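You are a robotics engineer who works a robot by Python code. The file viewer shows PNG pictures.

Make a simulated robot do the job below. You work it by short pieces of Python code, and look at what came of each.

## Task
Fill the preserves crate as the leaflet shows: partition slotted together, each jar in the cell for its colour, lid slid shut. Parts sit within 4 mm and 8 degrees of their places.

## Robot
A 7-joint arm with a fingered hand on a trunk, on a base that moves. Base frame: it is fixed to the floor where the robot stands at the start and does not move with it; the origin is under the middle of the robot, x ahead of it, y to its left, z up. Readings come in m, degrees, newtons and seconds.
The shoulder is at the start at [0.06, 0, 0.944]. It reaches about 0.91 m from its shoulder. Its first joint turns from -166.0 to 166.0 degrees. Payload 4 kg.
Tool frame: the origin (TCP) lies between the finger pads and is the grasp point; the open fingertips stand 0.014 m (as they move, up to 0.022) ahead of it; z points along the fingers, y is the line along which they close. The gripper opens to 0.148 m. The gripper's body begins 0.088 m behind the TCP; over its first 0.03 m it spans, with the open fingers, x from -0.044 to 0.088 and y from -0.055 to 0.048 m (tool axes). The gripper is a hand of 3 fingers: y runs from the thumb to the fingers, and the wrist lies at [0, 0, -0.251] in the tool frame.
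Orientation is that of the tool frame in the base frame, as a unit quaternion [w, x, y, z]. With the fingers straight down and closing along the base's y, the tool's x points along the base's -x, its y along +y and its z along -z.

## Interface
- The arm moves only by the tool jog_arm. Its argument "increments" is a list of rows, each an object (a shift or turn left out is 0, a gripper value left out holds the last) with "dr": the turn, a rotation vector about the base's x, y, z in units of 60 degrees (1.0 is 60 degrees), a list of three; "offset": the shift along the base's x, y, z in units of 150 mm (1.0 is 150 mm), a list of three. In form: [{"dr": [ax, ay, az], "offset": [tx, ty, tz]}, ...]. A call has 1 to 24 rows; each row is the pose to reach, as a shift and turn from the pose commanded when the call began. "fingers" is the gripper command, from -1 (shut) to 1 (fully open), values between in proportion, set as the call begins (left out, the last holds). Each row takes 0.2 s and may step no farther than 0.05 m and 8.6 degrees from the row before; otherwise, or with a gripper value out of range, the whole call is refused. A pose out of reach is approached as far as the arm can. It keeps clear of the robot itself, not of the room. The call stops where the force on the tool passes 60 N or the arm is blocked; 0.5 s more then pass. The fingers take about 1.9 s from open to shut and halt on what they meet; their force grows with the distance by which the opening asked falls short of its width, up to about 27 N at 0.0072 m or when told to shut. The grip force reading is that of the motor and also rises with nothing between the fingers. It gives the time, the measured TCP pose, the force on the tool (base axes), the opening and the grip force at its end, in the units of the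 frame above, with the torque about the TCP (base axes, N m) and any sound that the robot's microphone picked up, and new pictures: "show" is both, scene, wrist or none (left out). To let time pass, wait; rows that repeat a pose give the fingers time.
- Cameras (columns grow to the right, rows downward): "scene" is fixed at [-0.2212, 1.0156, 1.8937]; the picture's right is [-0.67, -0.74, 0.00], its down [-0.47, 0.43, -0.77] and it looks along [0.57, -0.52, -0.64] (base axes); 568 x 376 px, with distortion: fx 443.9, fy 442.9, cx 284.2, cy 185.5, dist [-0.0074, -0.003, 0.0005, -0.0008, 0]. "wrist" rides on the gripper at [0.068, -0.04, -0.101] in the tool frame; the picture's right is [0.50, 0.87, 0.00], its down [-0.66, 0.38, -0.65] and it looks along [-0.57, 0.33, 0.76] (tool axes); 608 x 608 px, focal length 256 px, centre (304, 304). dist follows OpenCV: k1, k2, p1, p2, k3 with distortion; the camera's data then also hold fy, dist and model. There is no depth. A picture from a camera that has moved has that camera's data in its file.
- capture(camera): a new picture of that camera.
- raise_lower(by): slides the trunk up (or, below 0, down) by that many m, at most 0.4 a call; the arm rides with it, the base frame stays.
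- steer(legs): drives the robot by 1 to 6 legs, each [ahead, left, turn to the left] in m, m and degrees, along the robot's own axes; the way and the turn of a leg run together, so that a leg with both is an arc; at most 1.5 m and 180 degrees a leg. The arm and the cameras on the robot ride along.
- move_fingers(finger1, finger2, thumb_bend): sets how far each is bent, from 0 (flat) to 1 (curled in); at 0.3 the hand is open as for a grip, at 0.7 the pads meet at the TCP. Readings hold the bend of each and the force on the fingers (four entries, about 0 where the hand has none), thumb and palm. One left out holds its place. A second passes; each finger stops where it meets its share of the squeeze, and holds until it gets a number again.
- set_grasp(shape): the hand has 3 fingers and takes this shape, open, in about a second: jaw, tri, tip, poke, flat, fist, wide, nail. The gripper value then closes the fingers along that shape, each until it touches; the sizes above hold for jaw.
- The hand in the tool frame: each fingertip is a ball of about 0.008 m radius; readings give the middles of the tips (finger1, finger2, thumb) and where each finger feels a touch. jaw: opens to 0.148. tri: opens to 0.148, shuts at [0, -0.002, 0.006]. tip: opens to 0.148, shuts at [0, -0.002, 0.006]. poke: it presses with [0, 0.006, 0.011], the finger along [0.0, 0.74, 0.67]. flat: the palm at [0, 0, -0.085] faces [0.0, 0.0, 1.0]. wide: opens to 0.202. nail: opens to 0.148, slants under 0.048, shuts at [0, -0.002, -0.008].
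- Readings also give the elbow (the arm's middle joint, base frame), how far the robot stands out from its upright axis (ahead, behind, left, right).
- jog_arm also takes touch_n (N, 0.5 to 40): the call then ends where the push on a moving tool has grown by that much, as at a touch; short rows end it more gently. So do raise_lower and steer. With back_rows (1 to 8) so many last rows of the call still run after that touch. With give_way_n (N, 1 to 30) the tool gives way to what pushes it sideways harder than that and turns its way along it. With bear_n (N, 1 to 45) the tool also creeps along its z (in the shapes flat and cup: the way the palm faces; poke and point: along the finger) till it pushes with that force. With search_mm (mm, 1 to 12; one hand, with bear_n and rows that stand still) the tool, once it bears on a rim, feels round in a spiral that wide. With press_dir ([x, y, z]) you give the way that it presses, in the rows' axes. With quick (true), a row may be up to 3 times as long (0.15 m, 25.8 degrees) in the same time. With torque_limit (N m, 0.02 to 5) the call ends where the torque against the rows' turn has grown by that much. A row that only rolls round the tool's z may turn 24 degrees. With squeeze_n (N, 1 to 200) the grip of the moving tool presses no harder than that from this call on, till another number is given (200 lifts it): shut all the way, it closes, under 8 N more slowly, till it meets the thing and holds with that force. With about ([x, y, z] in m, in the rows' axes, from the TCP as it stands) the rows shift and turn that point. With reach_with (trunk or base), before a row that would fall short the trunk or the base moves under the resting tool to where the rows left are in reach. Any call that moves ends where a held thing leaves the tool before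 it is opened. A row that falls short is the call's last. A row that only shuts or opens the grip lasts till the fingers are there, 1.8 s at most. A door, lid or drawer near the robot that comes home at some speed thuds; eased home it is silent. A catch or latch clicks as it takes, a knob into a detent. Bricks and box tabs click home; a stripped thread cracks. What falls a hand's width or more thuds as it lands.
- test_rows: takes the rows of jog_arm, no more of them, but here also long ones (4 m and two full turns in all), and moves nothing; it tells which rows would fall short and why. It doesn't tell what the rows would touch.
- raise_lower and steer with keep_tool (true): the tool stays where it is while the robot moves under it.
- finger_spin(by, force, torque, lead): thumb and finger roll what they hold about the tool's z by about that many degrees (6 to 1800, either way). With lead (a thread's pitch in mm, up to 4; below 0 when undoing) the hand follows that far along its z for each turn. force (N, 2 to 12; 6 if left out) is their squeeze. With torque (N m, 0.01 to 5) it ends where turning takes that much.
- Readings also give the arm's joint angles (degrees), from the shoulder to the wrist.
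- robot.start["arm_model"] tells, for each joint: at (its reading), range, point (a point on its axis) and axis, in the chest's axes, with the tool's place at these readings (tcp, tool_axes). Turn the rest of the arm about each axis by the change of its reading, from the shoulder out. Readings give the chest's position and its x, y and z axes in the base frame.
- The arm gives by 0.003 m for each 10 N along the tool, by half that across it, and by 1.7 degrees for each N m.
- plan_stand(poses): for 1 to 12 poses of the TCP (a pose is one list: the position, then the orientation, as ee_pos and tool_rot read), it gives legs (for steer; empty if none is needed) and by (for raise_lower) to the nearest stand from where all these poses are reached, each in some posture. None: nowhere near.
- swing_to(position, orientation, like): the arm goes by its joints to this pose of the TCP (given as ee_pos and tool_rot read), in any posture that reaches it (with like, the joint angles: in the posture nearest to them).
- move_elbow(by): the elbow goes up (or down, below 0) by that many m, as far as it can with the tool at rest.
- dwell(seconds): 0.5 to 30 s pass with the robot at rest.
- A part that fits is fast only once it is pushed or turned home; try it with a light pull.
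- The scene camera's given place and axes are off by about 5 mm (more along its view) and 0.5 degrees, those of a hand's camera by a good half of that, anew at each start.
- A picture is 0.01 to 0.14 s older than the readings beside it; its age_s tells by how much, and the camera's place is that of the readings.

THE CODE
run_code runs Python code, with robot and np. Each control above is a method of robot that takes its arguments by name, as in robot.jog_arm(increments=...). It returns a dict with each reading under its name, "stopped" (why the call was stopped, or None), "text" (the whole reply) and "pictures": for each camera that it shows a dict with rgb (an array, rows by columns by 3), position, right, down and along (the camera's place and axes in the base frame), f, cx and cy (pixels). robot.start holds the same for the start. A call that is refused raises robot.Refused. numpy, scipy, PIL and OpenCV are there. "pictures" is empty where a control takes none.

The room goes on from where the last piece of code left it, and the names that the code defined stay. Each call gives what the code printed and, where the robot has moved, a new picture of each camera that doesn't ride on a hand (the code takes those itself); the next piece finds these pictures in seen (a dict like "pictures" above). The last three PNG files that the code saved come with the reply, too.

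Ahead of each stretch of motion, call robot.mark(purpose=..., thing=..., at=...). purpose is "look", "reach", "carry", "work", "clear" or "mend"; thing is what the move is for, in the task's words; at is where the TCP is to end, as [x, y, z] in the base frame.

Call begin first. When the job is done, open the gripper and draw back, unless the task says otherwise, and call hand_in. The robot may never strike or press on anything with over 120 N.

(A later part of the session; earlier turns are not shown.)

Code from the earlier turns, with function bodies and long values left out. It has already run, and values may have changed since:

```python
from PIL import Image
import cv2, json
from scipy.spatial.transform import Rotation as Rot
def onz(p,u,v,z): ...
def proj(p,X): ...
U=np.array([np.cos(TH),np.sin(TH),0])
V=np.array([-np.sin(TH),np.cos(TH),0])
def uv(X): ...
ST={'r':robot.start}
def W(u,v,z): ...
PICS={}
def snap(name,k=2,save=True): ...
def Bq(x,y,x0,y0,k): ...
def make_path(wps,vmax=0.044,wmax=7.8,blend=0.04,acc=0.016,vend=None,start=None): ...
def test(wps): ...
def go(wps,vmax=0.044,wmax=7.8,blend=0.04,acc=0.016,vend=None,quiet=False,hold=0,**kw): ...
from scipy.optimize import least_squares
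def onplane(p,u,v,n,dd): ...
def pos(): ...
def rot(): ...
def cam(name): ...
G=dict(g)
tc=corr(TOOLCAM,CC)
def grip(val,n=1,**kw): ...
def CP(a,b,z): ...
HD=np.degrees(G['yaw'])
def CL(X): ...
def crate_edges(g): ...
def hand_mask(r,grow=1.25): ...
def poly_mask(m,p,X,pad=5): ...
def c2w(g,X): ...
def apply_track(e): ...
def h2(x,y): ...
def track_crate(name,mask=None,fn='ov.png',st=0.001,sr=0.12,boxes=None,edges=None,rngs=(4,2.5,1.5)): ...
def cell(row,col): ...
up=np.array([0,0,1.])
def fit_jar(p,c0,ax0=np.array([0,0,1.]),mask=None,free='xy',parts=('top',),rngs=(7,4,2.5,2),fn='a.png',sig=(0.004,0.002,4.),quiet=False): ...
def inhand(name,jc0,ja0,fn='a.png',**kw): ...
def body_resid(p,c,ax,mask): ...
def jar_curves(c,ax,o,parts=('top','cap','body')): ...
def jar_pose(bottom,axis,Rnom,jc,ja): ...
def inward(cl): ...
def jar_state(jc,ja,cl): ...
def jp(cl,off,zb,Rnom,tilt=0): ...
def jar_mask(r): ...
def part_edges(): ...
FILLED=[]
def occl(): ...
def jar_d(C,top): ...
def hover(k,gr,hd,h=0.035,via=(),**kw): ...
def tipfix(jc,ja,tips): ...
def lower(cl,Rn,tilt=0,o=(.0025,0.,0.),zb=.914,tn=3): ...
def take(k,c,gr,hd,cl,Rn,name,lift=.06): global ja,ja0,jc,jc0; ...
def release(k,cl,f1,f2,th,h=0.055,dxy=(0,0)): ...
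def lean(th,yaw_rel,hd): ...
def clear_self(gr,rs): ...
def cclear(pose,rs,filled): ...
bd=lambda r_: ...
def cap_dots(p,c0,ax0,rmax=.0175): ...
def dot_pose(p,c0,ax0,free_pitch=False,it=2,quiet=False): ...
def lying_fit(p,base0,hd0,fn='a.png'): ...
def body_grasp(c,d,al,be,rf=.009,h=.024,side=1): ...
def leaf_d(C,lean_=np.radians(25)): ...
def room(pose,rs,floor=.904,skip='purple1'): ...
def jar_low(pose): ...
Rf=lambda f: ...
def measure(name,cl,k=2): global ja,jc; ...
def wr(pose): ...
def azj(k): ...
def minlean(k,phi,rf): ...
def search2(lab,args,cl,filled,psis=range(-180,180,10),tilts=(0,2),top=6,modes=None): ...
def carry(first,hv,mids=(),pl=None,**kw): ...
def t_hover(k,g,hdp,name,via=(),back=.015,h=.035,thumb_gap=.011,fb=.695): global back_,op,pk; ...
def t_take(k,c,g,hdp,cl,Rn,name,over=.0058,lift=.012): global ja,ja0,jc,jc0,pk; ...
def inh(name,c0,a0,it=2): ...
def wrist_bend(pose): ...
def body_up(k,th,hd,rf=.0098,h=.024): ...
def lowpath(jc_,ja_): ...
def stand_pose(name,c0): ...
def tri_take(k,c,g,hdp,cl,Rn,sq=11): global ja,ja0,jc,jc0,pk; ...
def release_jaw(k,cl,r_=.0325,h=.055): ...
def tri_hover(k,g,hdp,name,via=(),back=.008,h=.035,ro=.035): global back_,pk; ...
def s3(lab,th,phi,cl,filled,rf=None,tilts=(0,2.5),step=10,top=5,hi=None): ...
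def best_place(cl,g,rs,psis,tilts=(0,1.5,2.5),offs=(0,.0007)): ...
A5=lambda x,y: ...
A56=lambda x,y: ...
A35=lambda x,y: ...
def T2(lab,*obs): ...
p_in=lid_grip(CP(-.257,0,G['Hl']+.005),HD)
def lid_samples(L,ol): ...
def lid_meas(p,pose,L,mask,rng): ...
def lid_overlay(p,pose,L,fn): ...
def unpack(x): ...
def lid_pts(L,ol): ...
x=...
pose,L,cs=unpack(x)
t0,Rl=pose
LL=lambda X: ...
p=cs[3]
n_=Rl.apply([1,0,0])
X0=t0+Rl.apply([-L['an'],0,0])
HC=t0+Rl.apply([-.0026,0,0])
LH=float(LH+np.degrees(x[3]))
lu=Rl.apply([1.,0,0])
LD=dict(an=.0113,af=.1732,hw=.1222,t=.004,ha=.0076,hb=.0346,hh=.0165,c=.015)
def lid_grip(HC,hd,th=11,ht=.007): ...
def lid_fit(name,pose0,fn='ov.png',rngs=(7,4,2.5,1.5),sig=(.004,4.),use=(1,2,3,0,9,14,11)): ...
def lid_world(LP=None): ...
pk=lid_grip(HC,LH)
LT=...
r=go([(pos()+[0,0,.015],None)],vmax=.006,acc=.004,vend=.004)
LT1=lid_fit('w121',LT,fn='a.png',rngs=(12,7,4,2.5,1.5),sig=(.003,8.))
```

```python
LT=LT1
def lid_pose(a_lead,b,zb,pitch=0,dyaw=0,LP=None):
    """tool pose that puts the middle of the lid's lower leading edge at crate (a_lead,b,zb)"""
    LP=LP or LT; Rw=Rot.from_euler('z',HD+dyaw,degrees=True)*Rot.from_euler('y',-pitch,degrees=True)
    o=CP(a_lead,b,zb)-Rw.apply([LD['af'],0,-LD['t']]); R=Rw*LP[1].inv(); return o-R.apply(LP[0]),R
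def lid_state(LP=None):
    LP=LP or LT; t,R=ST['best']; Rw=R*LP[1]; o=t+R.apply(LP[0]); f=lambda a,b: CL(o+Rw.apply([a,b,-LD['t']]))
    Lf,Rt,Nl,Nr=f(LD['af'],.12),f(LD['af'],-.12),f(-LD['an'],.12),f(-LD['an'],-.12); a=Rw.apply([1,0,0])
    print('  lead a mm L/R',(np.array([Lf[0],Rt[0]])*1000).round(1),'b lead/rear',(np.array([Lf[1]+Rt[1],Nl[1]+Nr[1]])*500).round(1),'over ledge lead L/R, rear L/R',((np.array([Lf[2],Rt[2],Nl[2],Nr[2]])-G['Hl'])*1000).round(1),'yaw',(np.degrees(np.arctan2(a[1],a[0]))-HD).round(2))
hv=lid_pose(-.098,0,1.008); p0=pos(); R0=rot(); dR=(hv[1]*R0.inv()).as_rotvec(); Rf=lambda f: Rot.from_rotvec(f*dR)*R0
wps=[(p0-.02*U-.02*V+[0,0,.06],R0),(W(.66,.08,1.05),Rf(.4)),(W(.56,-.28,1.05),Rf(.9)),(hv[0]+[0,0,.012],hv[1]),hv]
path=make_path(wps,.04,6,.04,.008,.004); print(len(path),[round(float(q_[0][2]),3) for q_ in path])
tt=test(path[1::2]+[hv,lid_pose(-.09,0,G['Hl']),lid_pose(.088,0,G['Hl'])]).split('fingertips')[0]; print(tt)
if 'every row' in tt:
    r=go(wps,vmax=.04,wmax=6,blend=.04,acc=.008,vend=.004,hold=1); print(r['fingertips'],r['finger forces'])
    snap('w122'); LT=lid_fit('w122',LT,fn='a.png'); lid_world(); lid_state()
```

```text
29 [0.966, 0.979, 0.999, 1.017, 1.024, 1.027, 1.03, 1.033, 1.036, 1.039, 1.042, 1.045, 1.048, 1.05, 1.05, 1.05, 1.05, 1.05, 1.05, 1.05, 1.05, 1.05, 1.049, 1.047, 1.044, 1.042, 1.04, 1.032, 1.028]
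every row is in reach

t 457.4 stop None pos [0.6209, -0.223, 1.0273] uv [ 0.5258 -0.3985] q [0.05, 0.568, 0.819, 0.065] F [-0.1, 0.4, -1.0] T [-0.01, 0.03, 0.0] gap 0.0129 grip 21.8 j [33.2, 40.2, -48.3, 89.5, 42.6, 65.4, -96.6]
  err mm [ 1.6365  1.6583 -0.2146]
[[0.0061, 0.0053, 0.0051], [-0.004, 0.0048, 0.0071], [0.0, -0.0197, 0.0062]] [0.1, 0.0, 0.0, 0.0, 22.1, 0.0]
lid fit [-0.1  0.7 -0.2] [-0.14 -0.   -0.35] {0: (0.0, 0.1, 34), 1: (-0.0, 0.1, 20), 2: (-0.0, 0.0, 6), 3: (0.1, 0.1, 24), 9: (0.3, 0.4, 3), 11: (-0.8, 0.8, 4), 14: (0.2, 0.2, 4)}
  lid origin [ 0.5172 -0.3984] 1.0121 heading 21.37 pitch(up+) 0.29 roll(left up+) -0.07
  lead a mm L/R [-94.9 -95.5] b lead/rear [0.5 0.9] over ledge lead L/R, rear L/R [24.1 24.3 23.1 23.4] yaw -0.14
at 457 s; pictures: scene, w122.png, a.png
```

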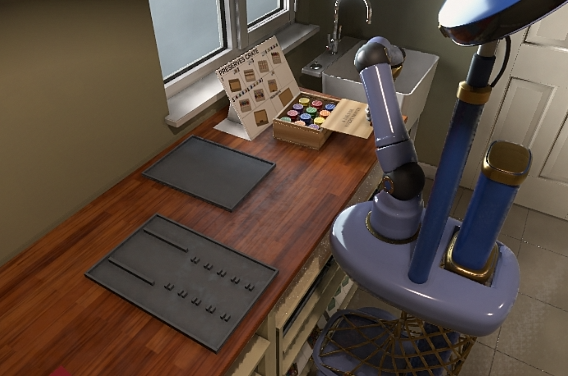

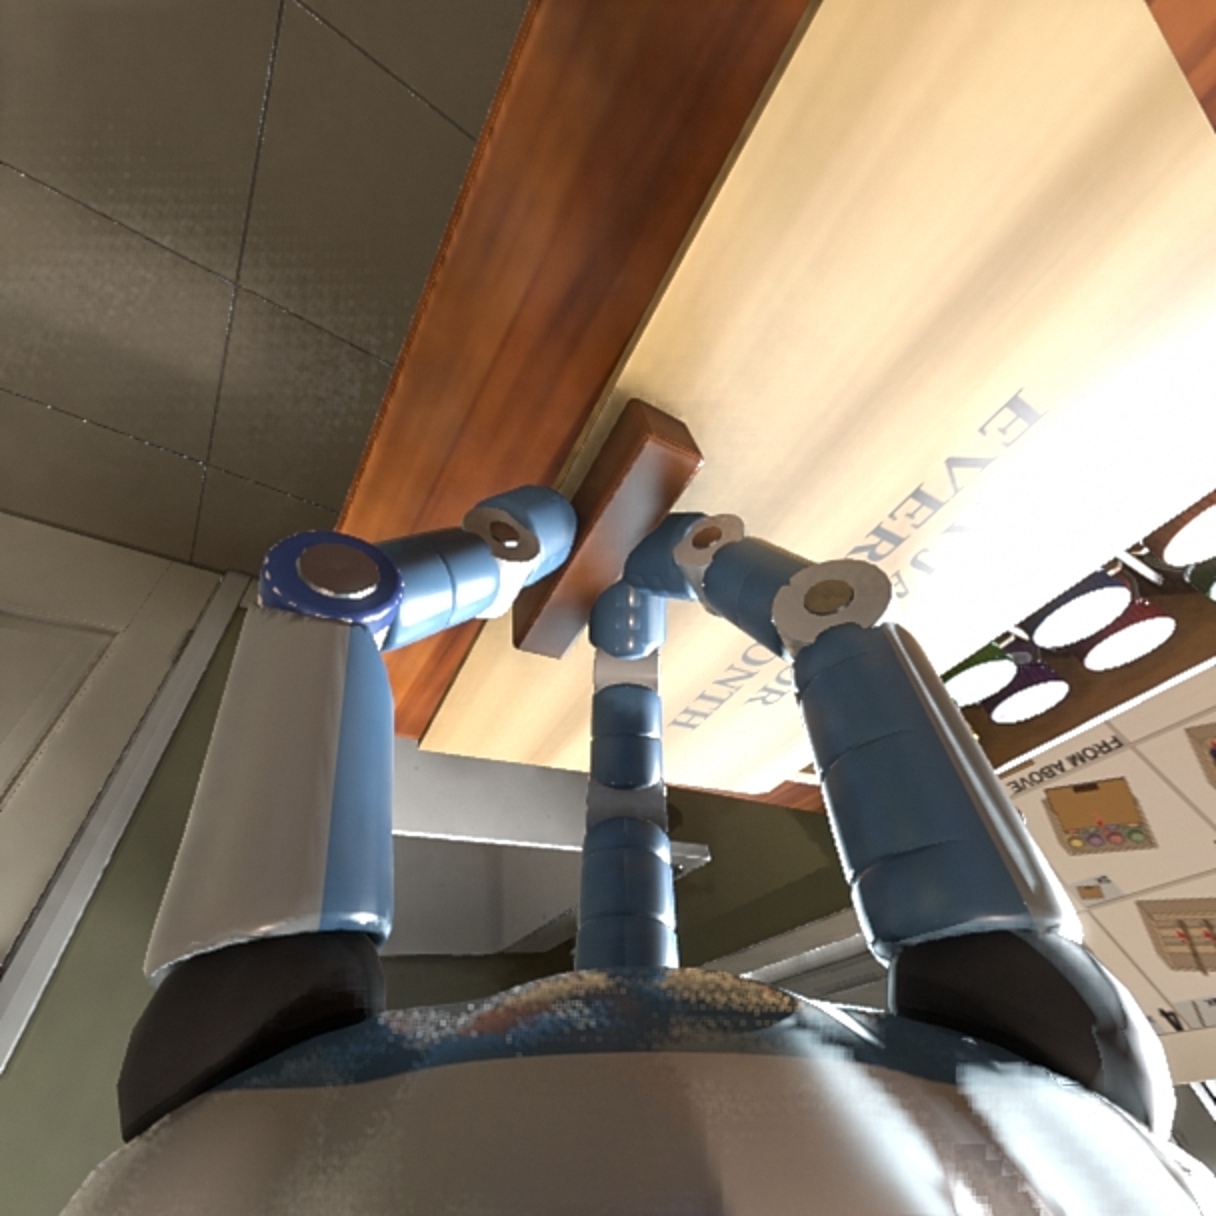

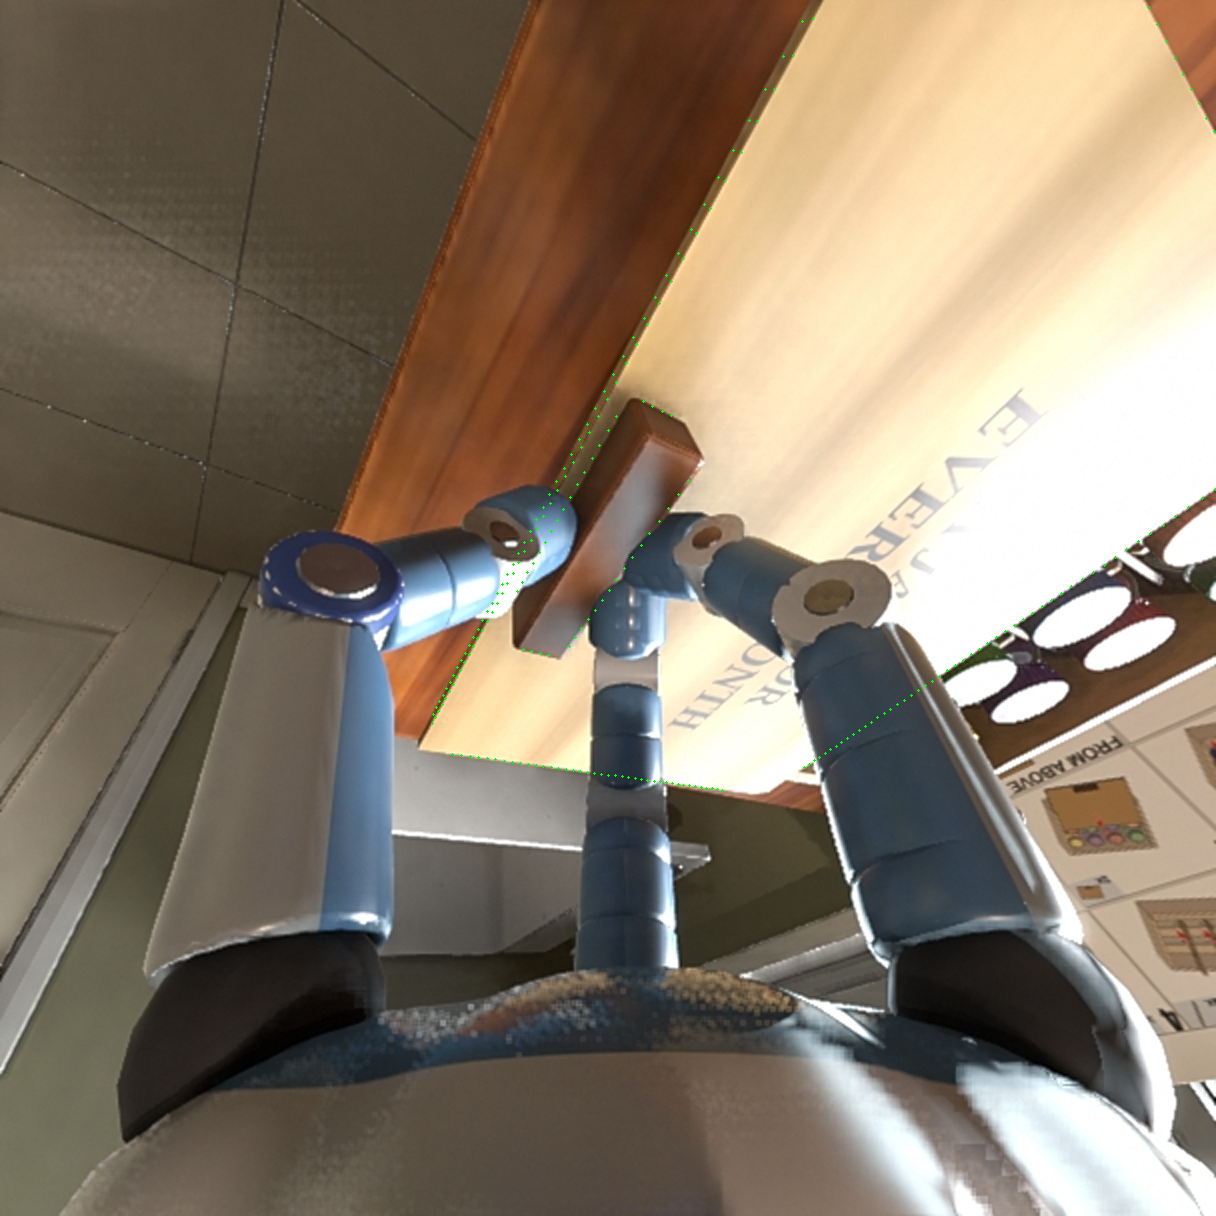

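```python
print(pos(), lid_state())
```

```text
  lead a mm L/R [-94.9 -95.5] b lead/rear [0.5 0.9] over ledge lead L/R, rear L/R [24.1 24.3 23.1 23.4] yaw -0.14
[ 0.62   -0.2234  1.0275] None
at 457 s; pictures: none, as the robot has not moved
```

```python
p=snap('w123')
s=robot.capture(camera='scene')['pictures']['scene']
Image.fromarray(s['rgb']).resize((568*3,376*3),Image.BICUBIC).save('s123.png')
print(G); print(LD); print(ST.keys())
```

```text
{'x': np.float64(0.8627407731836709), 'y': np.float64(-0.12791296090622004), 'yaw': np.float64(0.3753603971608785), 'Z0': np.float64(0.9041289036465571), 'Zf': np.float64(0.9147467416434042), 'Hl': np.float64(0.9847879789700673), 'H': np.float64(0.9981654409855835), 'Ao': np.float64(0.09761972510696738), 'Ai': np.float64(0.08780265853357656), 'Bo': np.float64(0.12777395718135823), 'Bg': np.float64(0.1227990449627778), 'Bi': np.float64(0.11757020564578946), 'lip': np.float64(0.013847110646733142)}
{'an': 0.0113, 'af': 0.1732, 'hw': 0.1222, 't': 0.004, 'ha': 0.0076, 'hb': 0.0346, 'hh': 0.0165, 'c': 0.015}
dict_keys(['r', 'best'])
at 457 s; pictures: w123.png, s123.png
```

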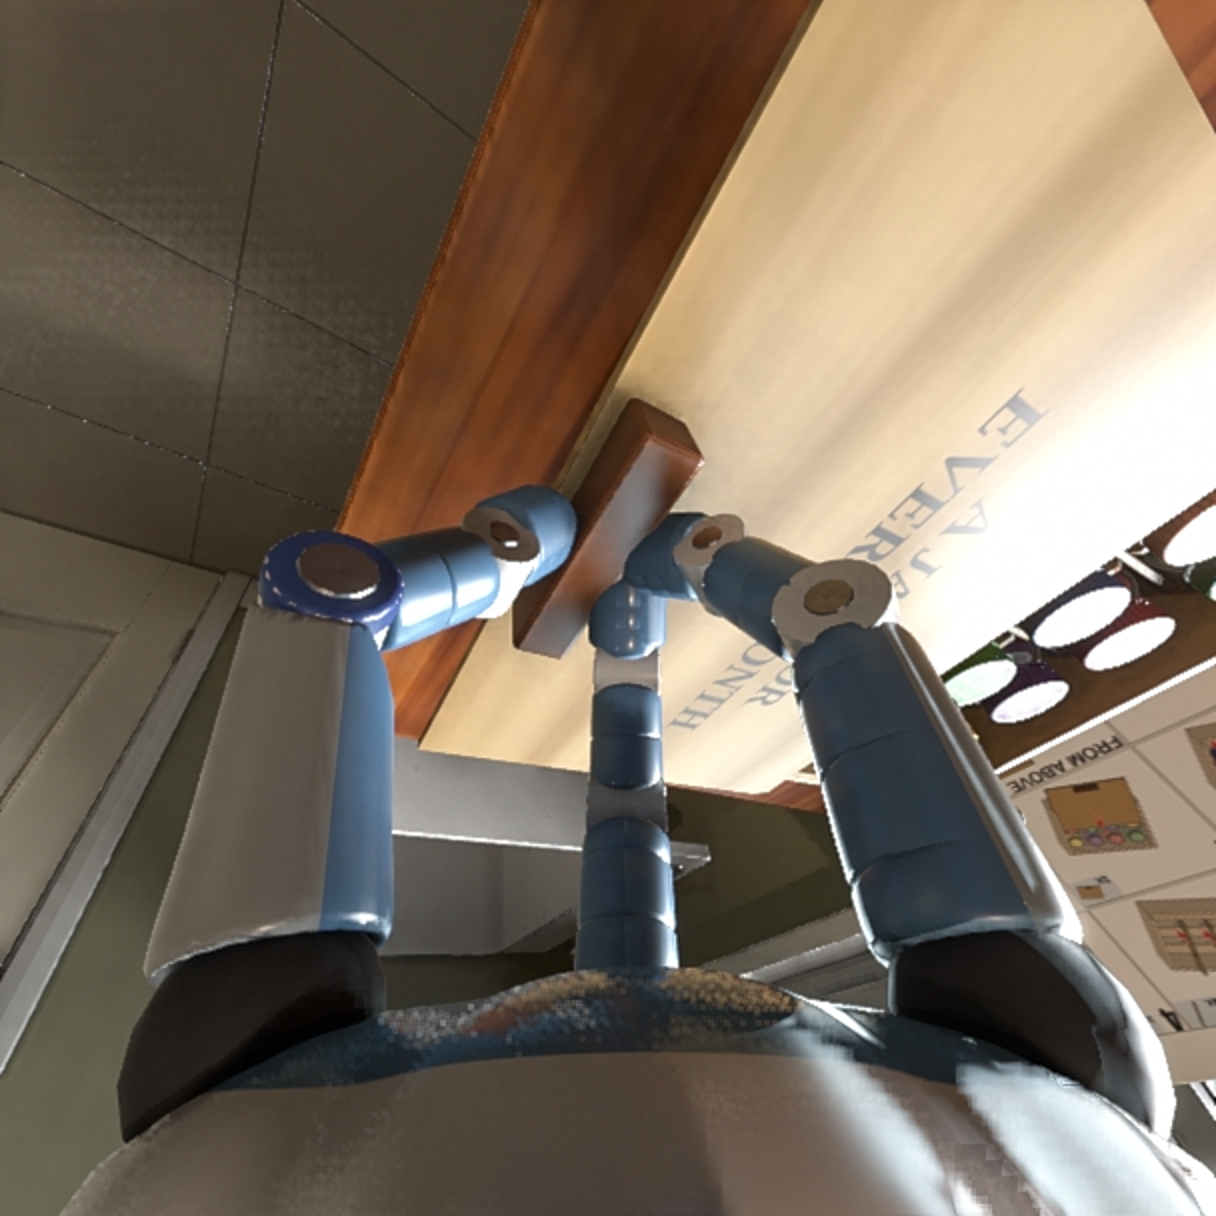

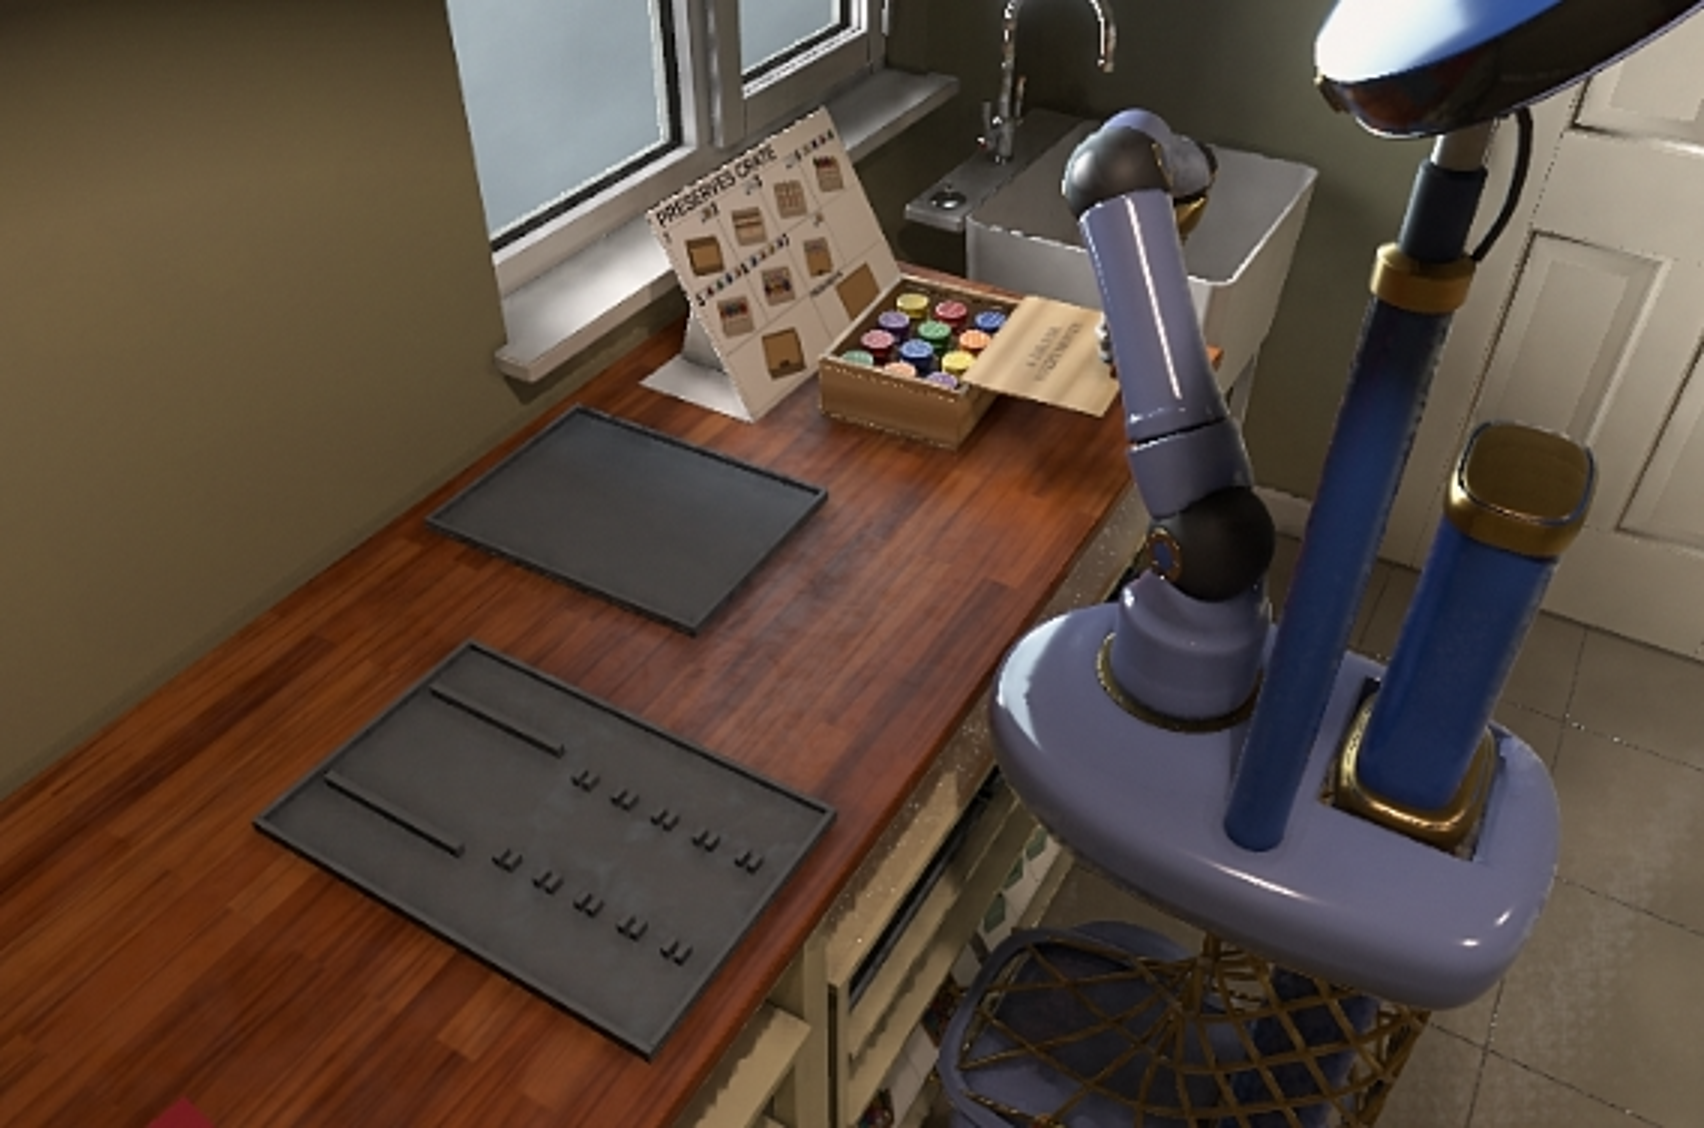

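```python
LT2=lid_fit('w123',LT,None); lid_state(LT2)
p=cam('w123')
t,R=ST['best']; Rw=R*LT2[1]; o=t+R.apply(LT2[0])
corn=np.array([o+Rw.apply([a,b,z]) for a in(-LD['an'],LD['af']) for b in(-LD['hw'],LD['hw']) for z in (0,-LD['t'])])
def lidmask(p,LP,pad=3):
    m=hand_mask(p['r'],1.15); t,R=ST['best']; Rw=R*LP[1]; o=t+R.apply(LP[0])
    X=np.array([o+Rw.apply([a,b,z]) for a in np.linspace(-LD['an'],LD['af'],12) for b in np.linspace(-LD['hw'],LD['hw'],12) for z in (0,-LD['t'])])
    X=X[(X-p['position'])@p['along']>0.02]
    return poly_mask(m,p,X,pad)
m=lidmask(p,LT2)
k=5
im=cv2.resize(p['rgb'],(608*k,608*k),interpolation=cv2.INTER_CUBIC); im0=im.copy()
for a,b in crate_edges(G):
    X=c2w(G,np.linspace(a,b,60))
    X=X[(X-p['position'])@p['along']>0.02]
    for q in proj(p,X):
        if abs(q).max()<700: cv2.circle(im,(int(round((q[0]+.5)*k-.5)),int(round((q[1]+.5)*k-.5))),1,(0,255,0),-1)
for kk in FILLED:
    c=cell(*kk); th=np.linspace(0,2*np.pi,40)
    X=c2w(G,np.c_[c[0]+.0235*np.cos(th),c[1]+.0235*np.sin(th),np.full(40,.9809)])
    for q in proj(p,X):
        if abs(q).max()<700: cv2.circle(im,(int(round((q[0]+.5)*k-.5)),int(round((q[1]+.5)*k-.5))),1,(255,0,0),-1)
Image.fromarray(im[220*k:430*k,360*k:608*k]).save('ov.png'); Image.fromarray(im0[220*k:430*k,360*k:608*k]).save('c0.png')
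```

```text
lid fit [-0.  0.  0.] [ 0.03  0.01 -0.01] {0: (0.0, 0.1, 34), 1: (-0.0, 0.1, 20), 2: (-0.0, 0.1, 6), 3: (0.0, 0.1, 24), 9: (0.3, 0.4, 3), 11: (-0.8, 0.8, 4), 14: (0.2, 0.2, 4)}
  lead a mm L/R [-94.9 -95.4] b lead/rear [0.5 0.9] over ledge lead L/R, rear L/R [24.  24.2 23.2 23.4] yaw -0.13
at 457 s; pictures: ov.png, c0.png
```

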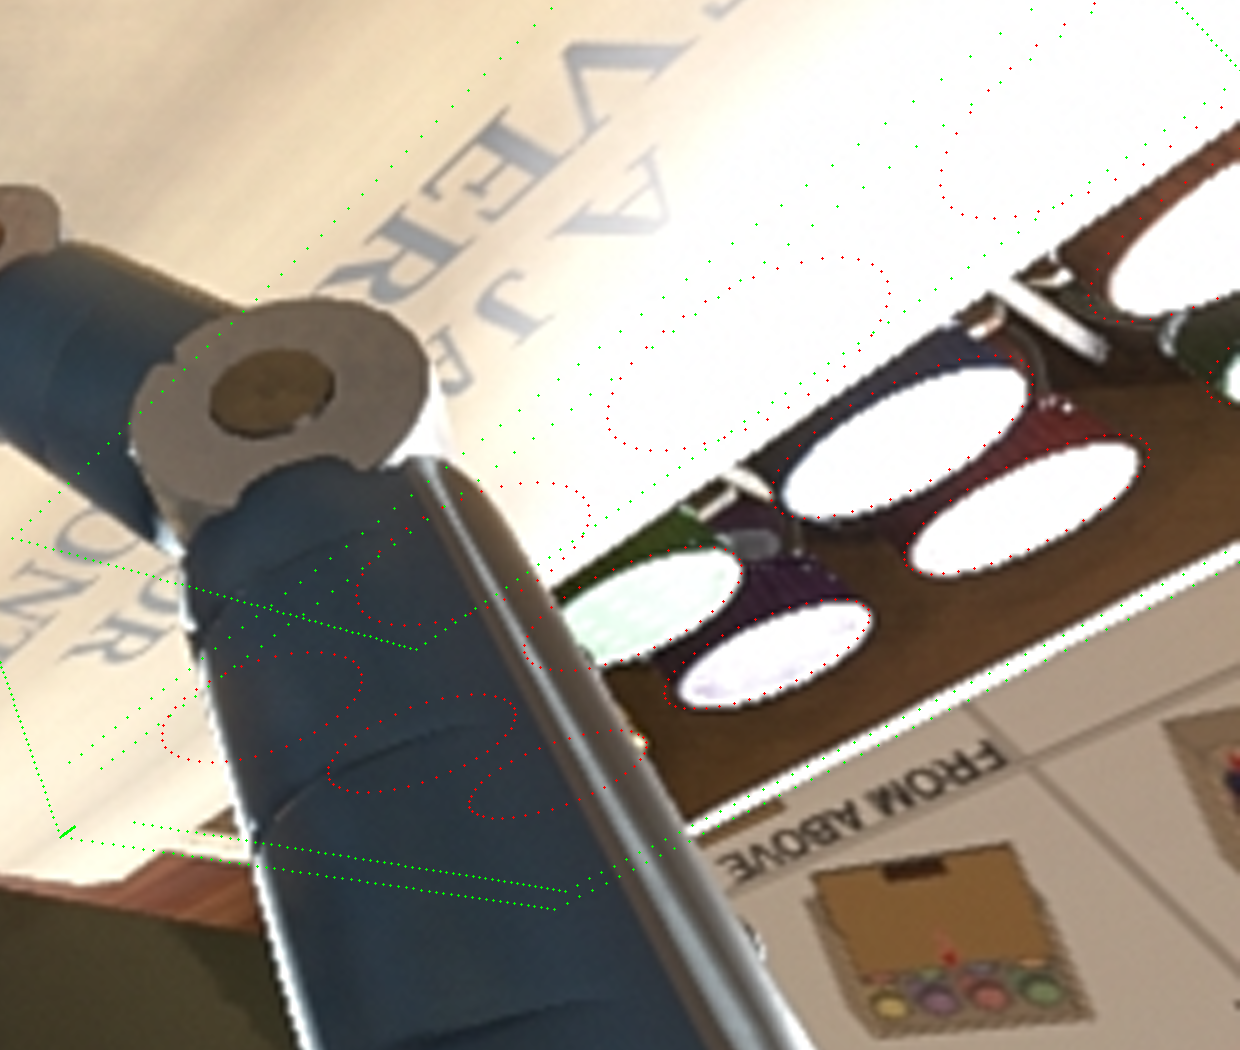

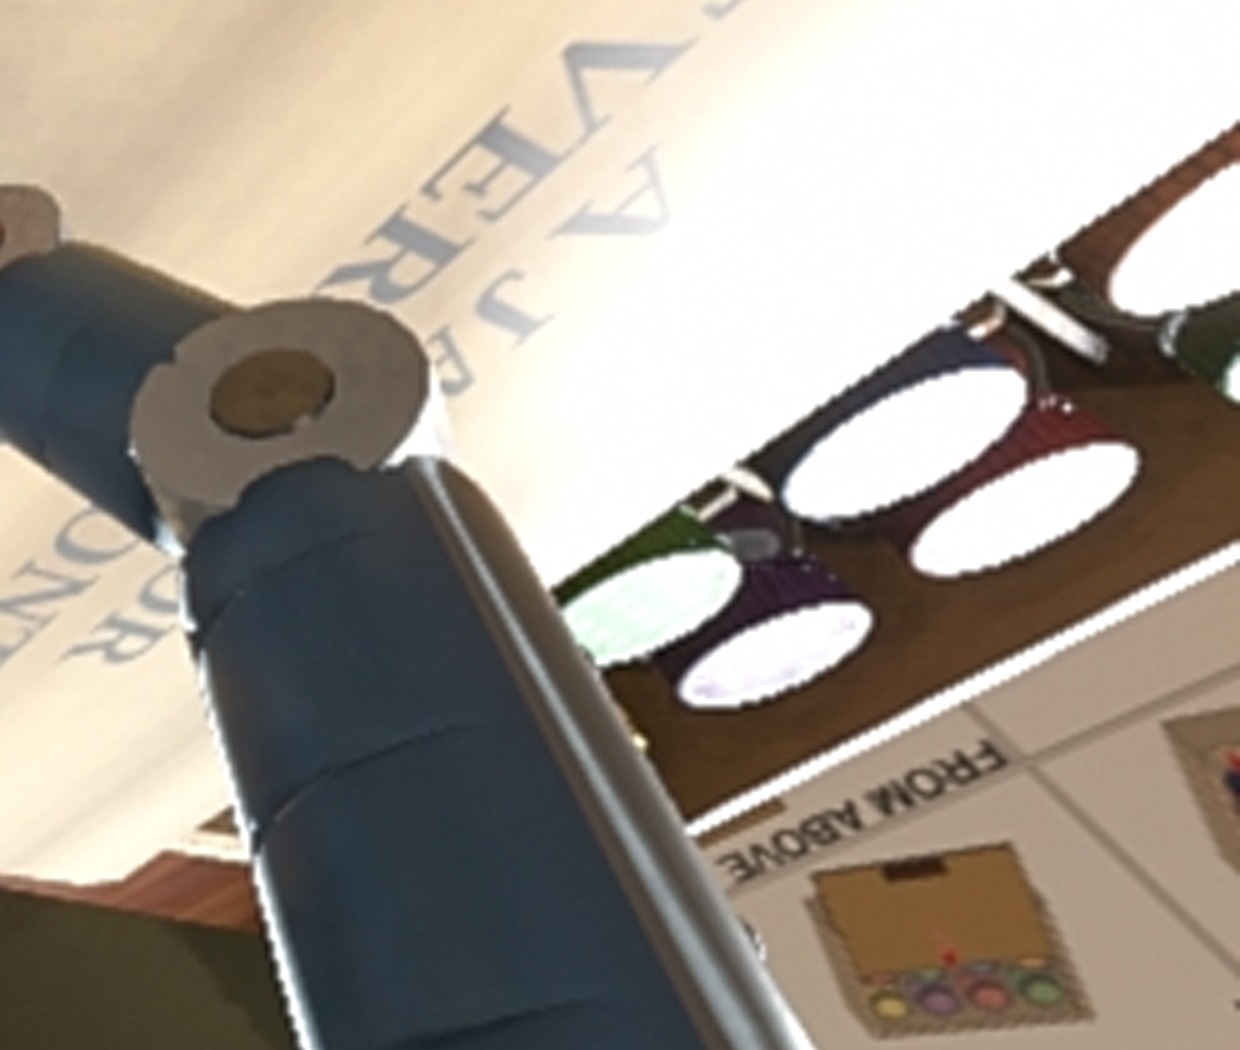

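```python
e,pp=track_crate('w123',m,'ov.png',st=0.002,sr=0.2,boxes=occl(),edges=part_edges())
print(ST['r']['force'] if 'force' in ST['r'] else ST['r'].keys())
print(ST['r']['text'])
```

```text
w123 hand is off from reading by (a,b,z) mm [ 0.22 -0.52  0.47] deg [ 0.   -0.01 -0.05] n 68 res {37: 0.0, 12: -0.2, 13: 0.2, 36: -0.0}
[-0.1, 0.4, -1.0]
time: 457.4
ee_pos: [0.6209, -0.223, 1.0273]
tool_rot: [0.05, 0.568, 0.819, 0.065]
force: [-0.1, 0.4, -1.0]
wrist_torque: [-0.01, 0.03, 0.0]
finger_gap: 0.0129
grip_force: 21.8
shape: jaw
bend: [0.7, 0.71, 0.63]
finger forces: [0.1, 0.0, 0.0, 0.0, 22.1, 0.0]
fingertips: [[0.0061, 0.0053, 0.0051], [-0.004, 0.0048, 0.0071], [0.0, -0.0197, 0.0062]]
touch: [-, -, [0.0, -0.0156, 0.0056]]
joint angles: [33.2, 40.2, -48.3, 89.5, 42.6, 65.4, -96.6]
elbow: [0.4672, 0.0454, 1.3855]
joints allow a turn about the tool's z of: [280.0, -140.0]
trunk travel left (down, up): [-0.576, 0.014]
robot x, y, heading: [0.1903, 0.1223, 16.9]
stands out: [0.344, 0.323, 0.34, 0.509]
chest position: [0.1897, 0.1236, 1.1417]
chest axes: [[0.9564, 0.2919, -0.0001], [-0.2919, 0.9564, 0.0001], [0.0001, -0.0001, 1.0]]
at 457 s; pictures: ov.png
```

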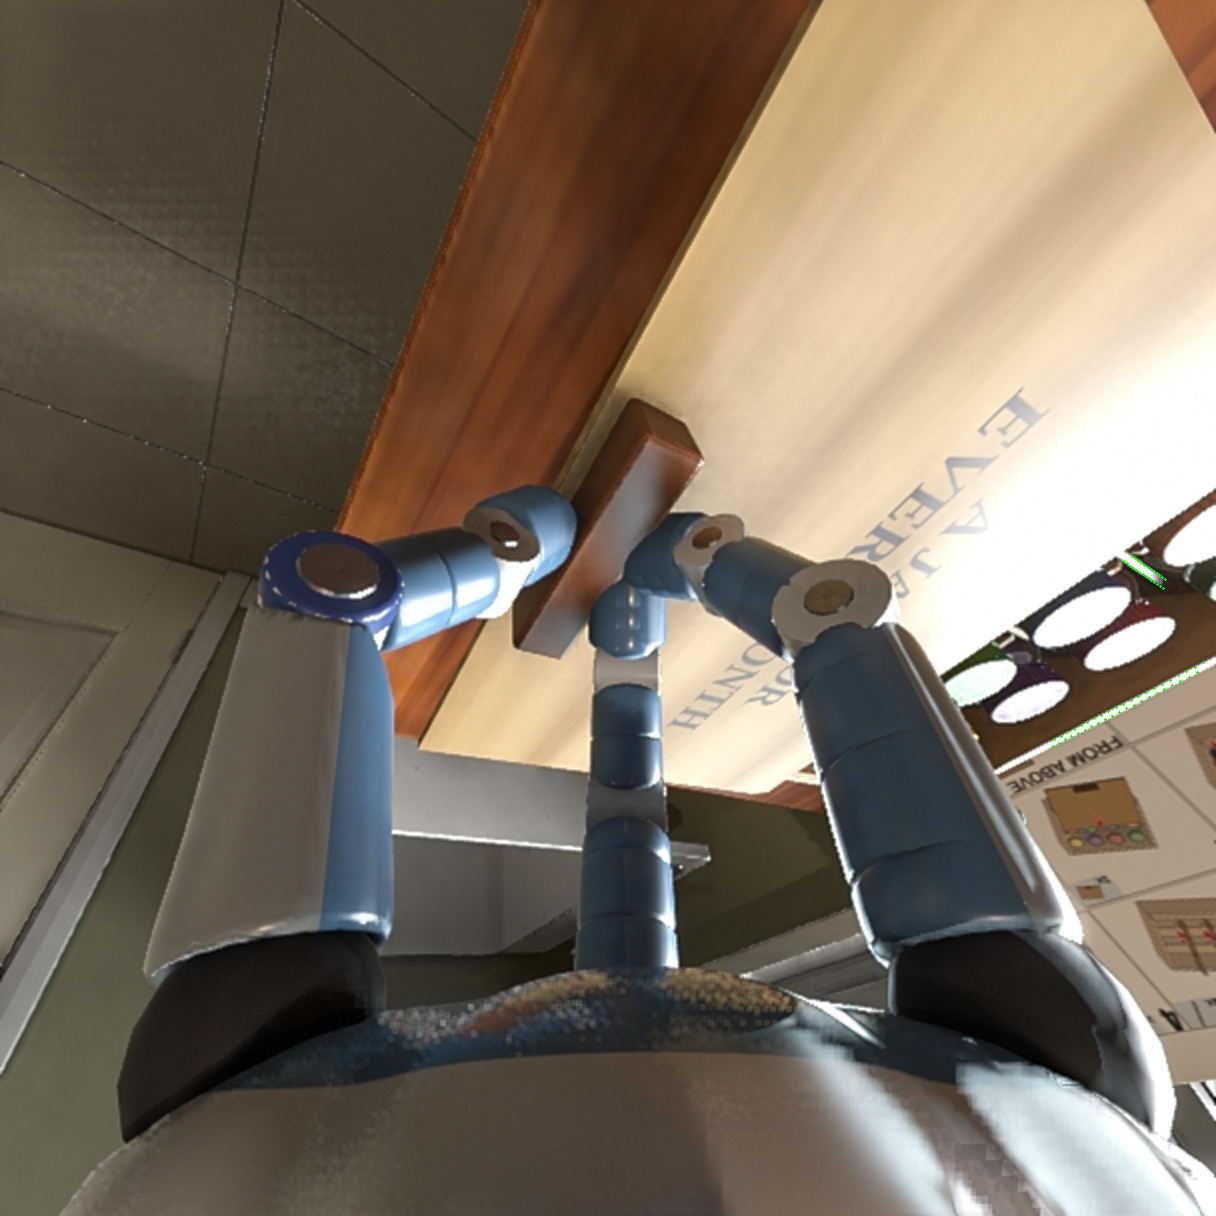

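```python
LT=LT2; apply_track(e); lid_state()
P1,R1=lid_pose(-0.0905,0,G['Hl']+0.0012,pitch=0.0)
print(P1-pos(), np.degrees((R1*rot().inv()).as_rotvec()))
```

```text
lead a mm L/R [-94.6 -95.3] b lead/rear [-0.2  0.4] over ledge lead L/R, rear L/R [24.5 24.7 23.6 23.9] yaw -0.17
[ 0.0044  0.0013 -0.0226] [-0.0515  0.2741  0.1741]
at 457 s; pictures: none, as the robot has not moved
```

```python
robot.mark(purpose='carry',thing='lid',at=[float(x) for x in P1])
r=go([(P1,R1)],vmax=0.005,acc=0.003,vend=0.002,touch_n=2.5)
lid_state()
p=snap('w124',save=False); LT2=lid_fit('w124',LT,None); lid_state(LT2)
p=cam('w124'); m=lidmask(p,LT2); e,pp=track_crate('w124',m,'ov.png',st=0.002,sr=0.2,boxes=occl(),edges=part_edges())
```

```text
t 458.9 stop None pos [0.6242, -0.2234, 1.0052] uv [ 0.5288 -0.3998] q [0.05, 0.564, 0.822, 0.065] F [0.3, -0.6, -1.2] T [-0.03, 0.07, 0.01] gap 0.0129 grip 21.9 j [33.8, 42.0, -46.7, 90.3, 43.8, 62.9, -97.8]
  err mm [-1.1442 -0.716  -0.0976]
  lead a mm L/R [-92.7 -90.9] b lead/rear [ 1.  -0.5] over ledge lead L/R, rear L/R [1.1 1.9 0.7 1.4] yaw 0.44
lid fit [-0.  -0.  -0.1] [0.1  0.01 0.02] {0: (0.1, 0.1, 34), 1: (-0.0, 0.2, 20), 2: (-0.1, 0.1, 6), 3: (0.0, 0.0, 24), 9: (-1.1, 1.1, 3), 11: (-0.6, 0.6, 4), 14: (0.3, 0.3, 4)}
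  lead a mm L/R [-92.7 -90.9] b lead/rear [ 0.9 -0.5] over ledge lead L/R, rear L/R [0.9 1.6 0.8 1.5] yaw 0.42
w124 hand is off from reading by (a,b,z) mm [ 1.71 -0.19 -0.03] deg [ 0.03 -0.04 -0.09] n 101 res {36: -0.1, 5: -0.2, 6: 0.1, 37: 0.1, 8: 0.5, 9: -0.2, 12: -0.3, 13: 0.4}
at 459 s; pictures: scene, ov.png
```

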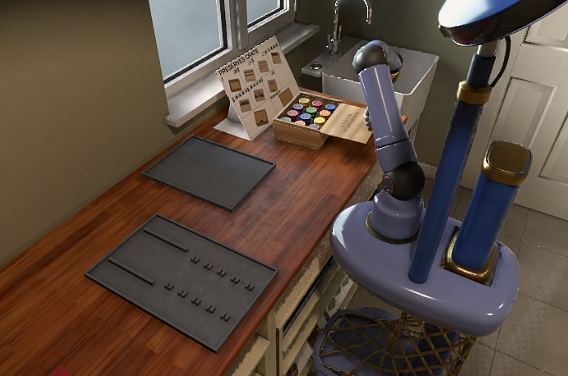

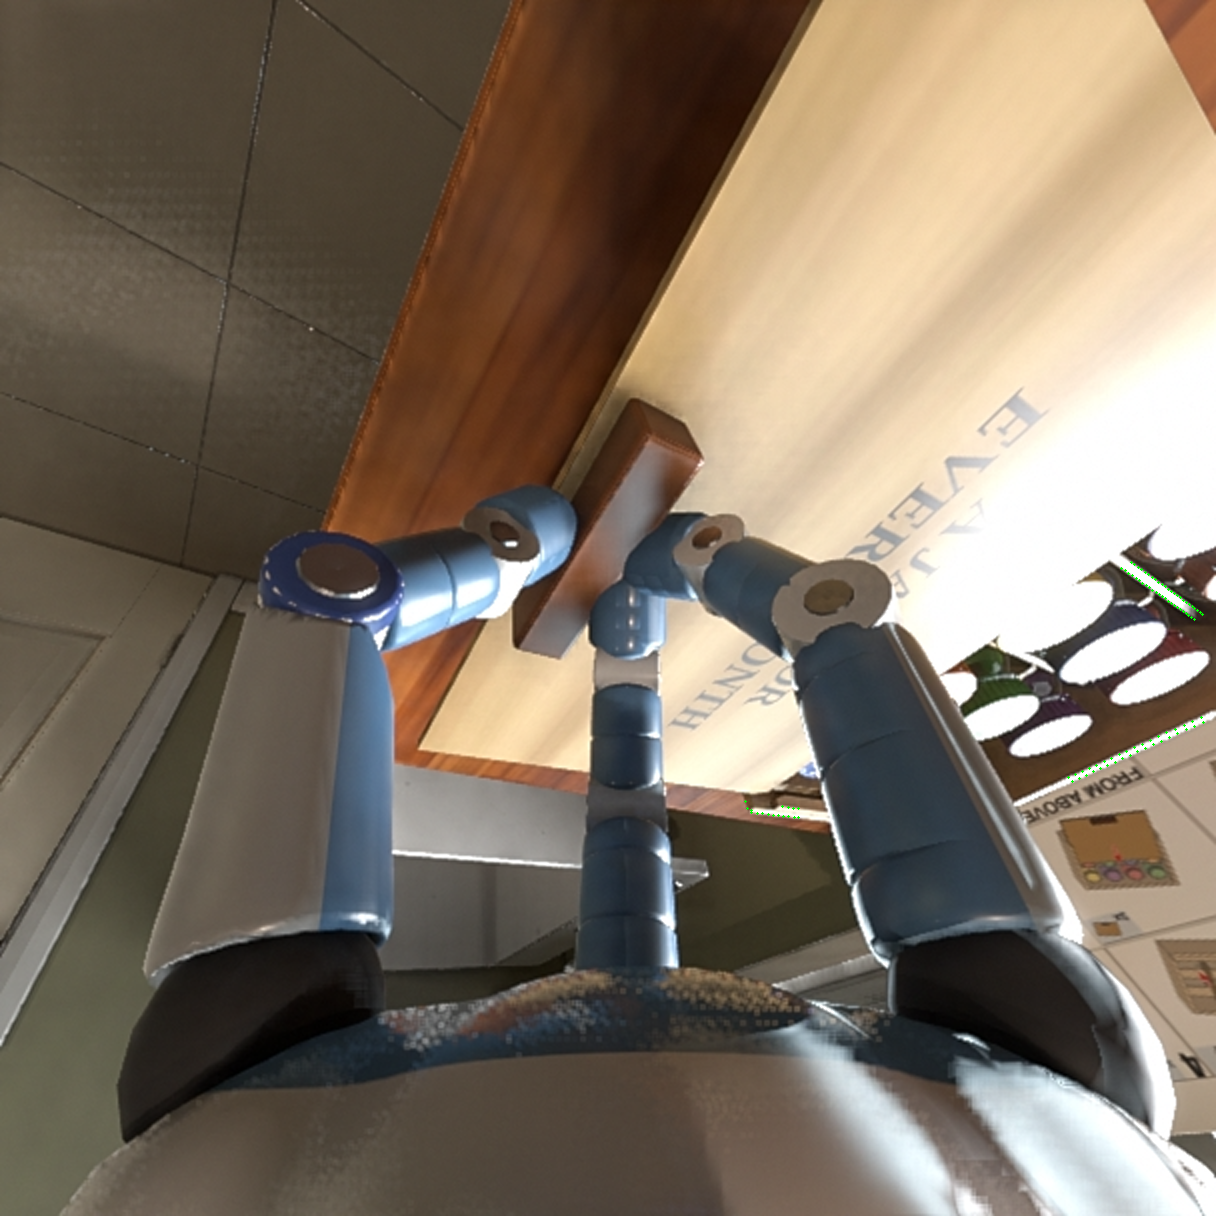

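```python
apply_track(e); LT=LT2; lid_state()
k=10
x0,y0,x1,y1=340,365,440,425
im=cv2.resize(p['rgb'],(608*k,608*k),interpolation=cv2.INTER_CUBIC); im0=im.copy()
for a,b in crate_edges(G):
    X=c2w(G,np.linspace(a,b,80)); X=X[(X-pp['position'])@pp['along']>0.02]
    for q in proj(pp,X):
        if abs(q).max()<700: cv2.circle(im,(int(round((q[0]+.5)*k-.5)),int(round((q[1]+.5)*k-.5))),1,(0,255,0),-1)
Image.fromarray(np.vstack([im0[y0*k:y1*k,x0*k:x1*k],im[y0*k:y1*k,x0*k:x1*k]])).save('c0.png')
s=robot.capture(camera='scene')['pictures']['scene']
Image.fromarray(s['rgb'][80:165,260:385]).resize((1250,850),Image.BICUBIC).save('s124.png')
```

```text
lead a mm L/R [-90.8 -89.4] b lead/rear [ 0.5 -0.6] over ledge lead L/R, rear L/R [1.1 1.6 0.8 1.4] yaw 0.33
at 459 s; pictures: c0.png, s124.png
```

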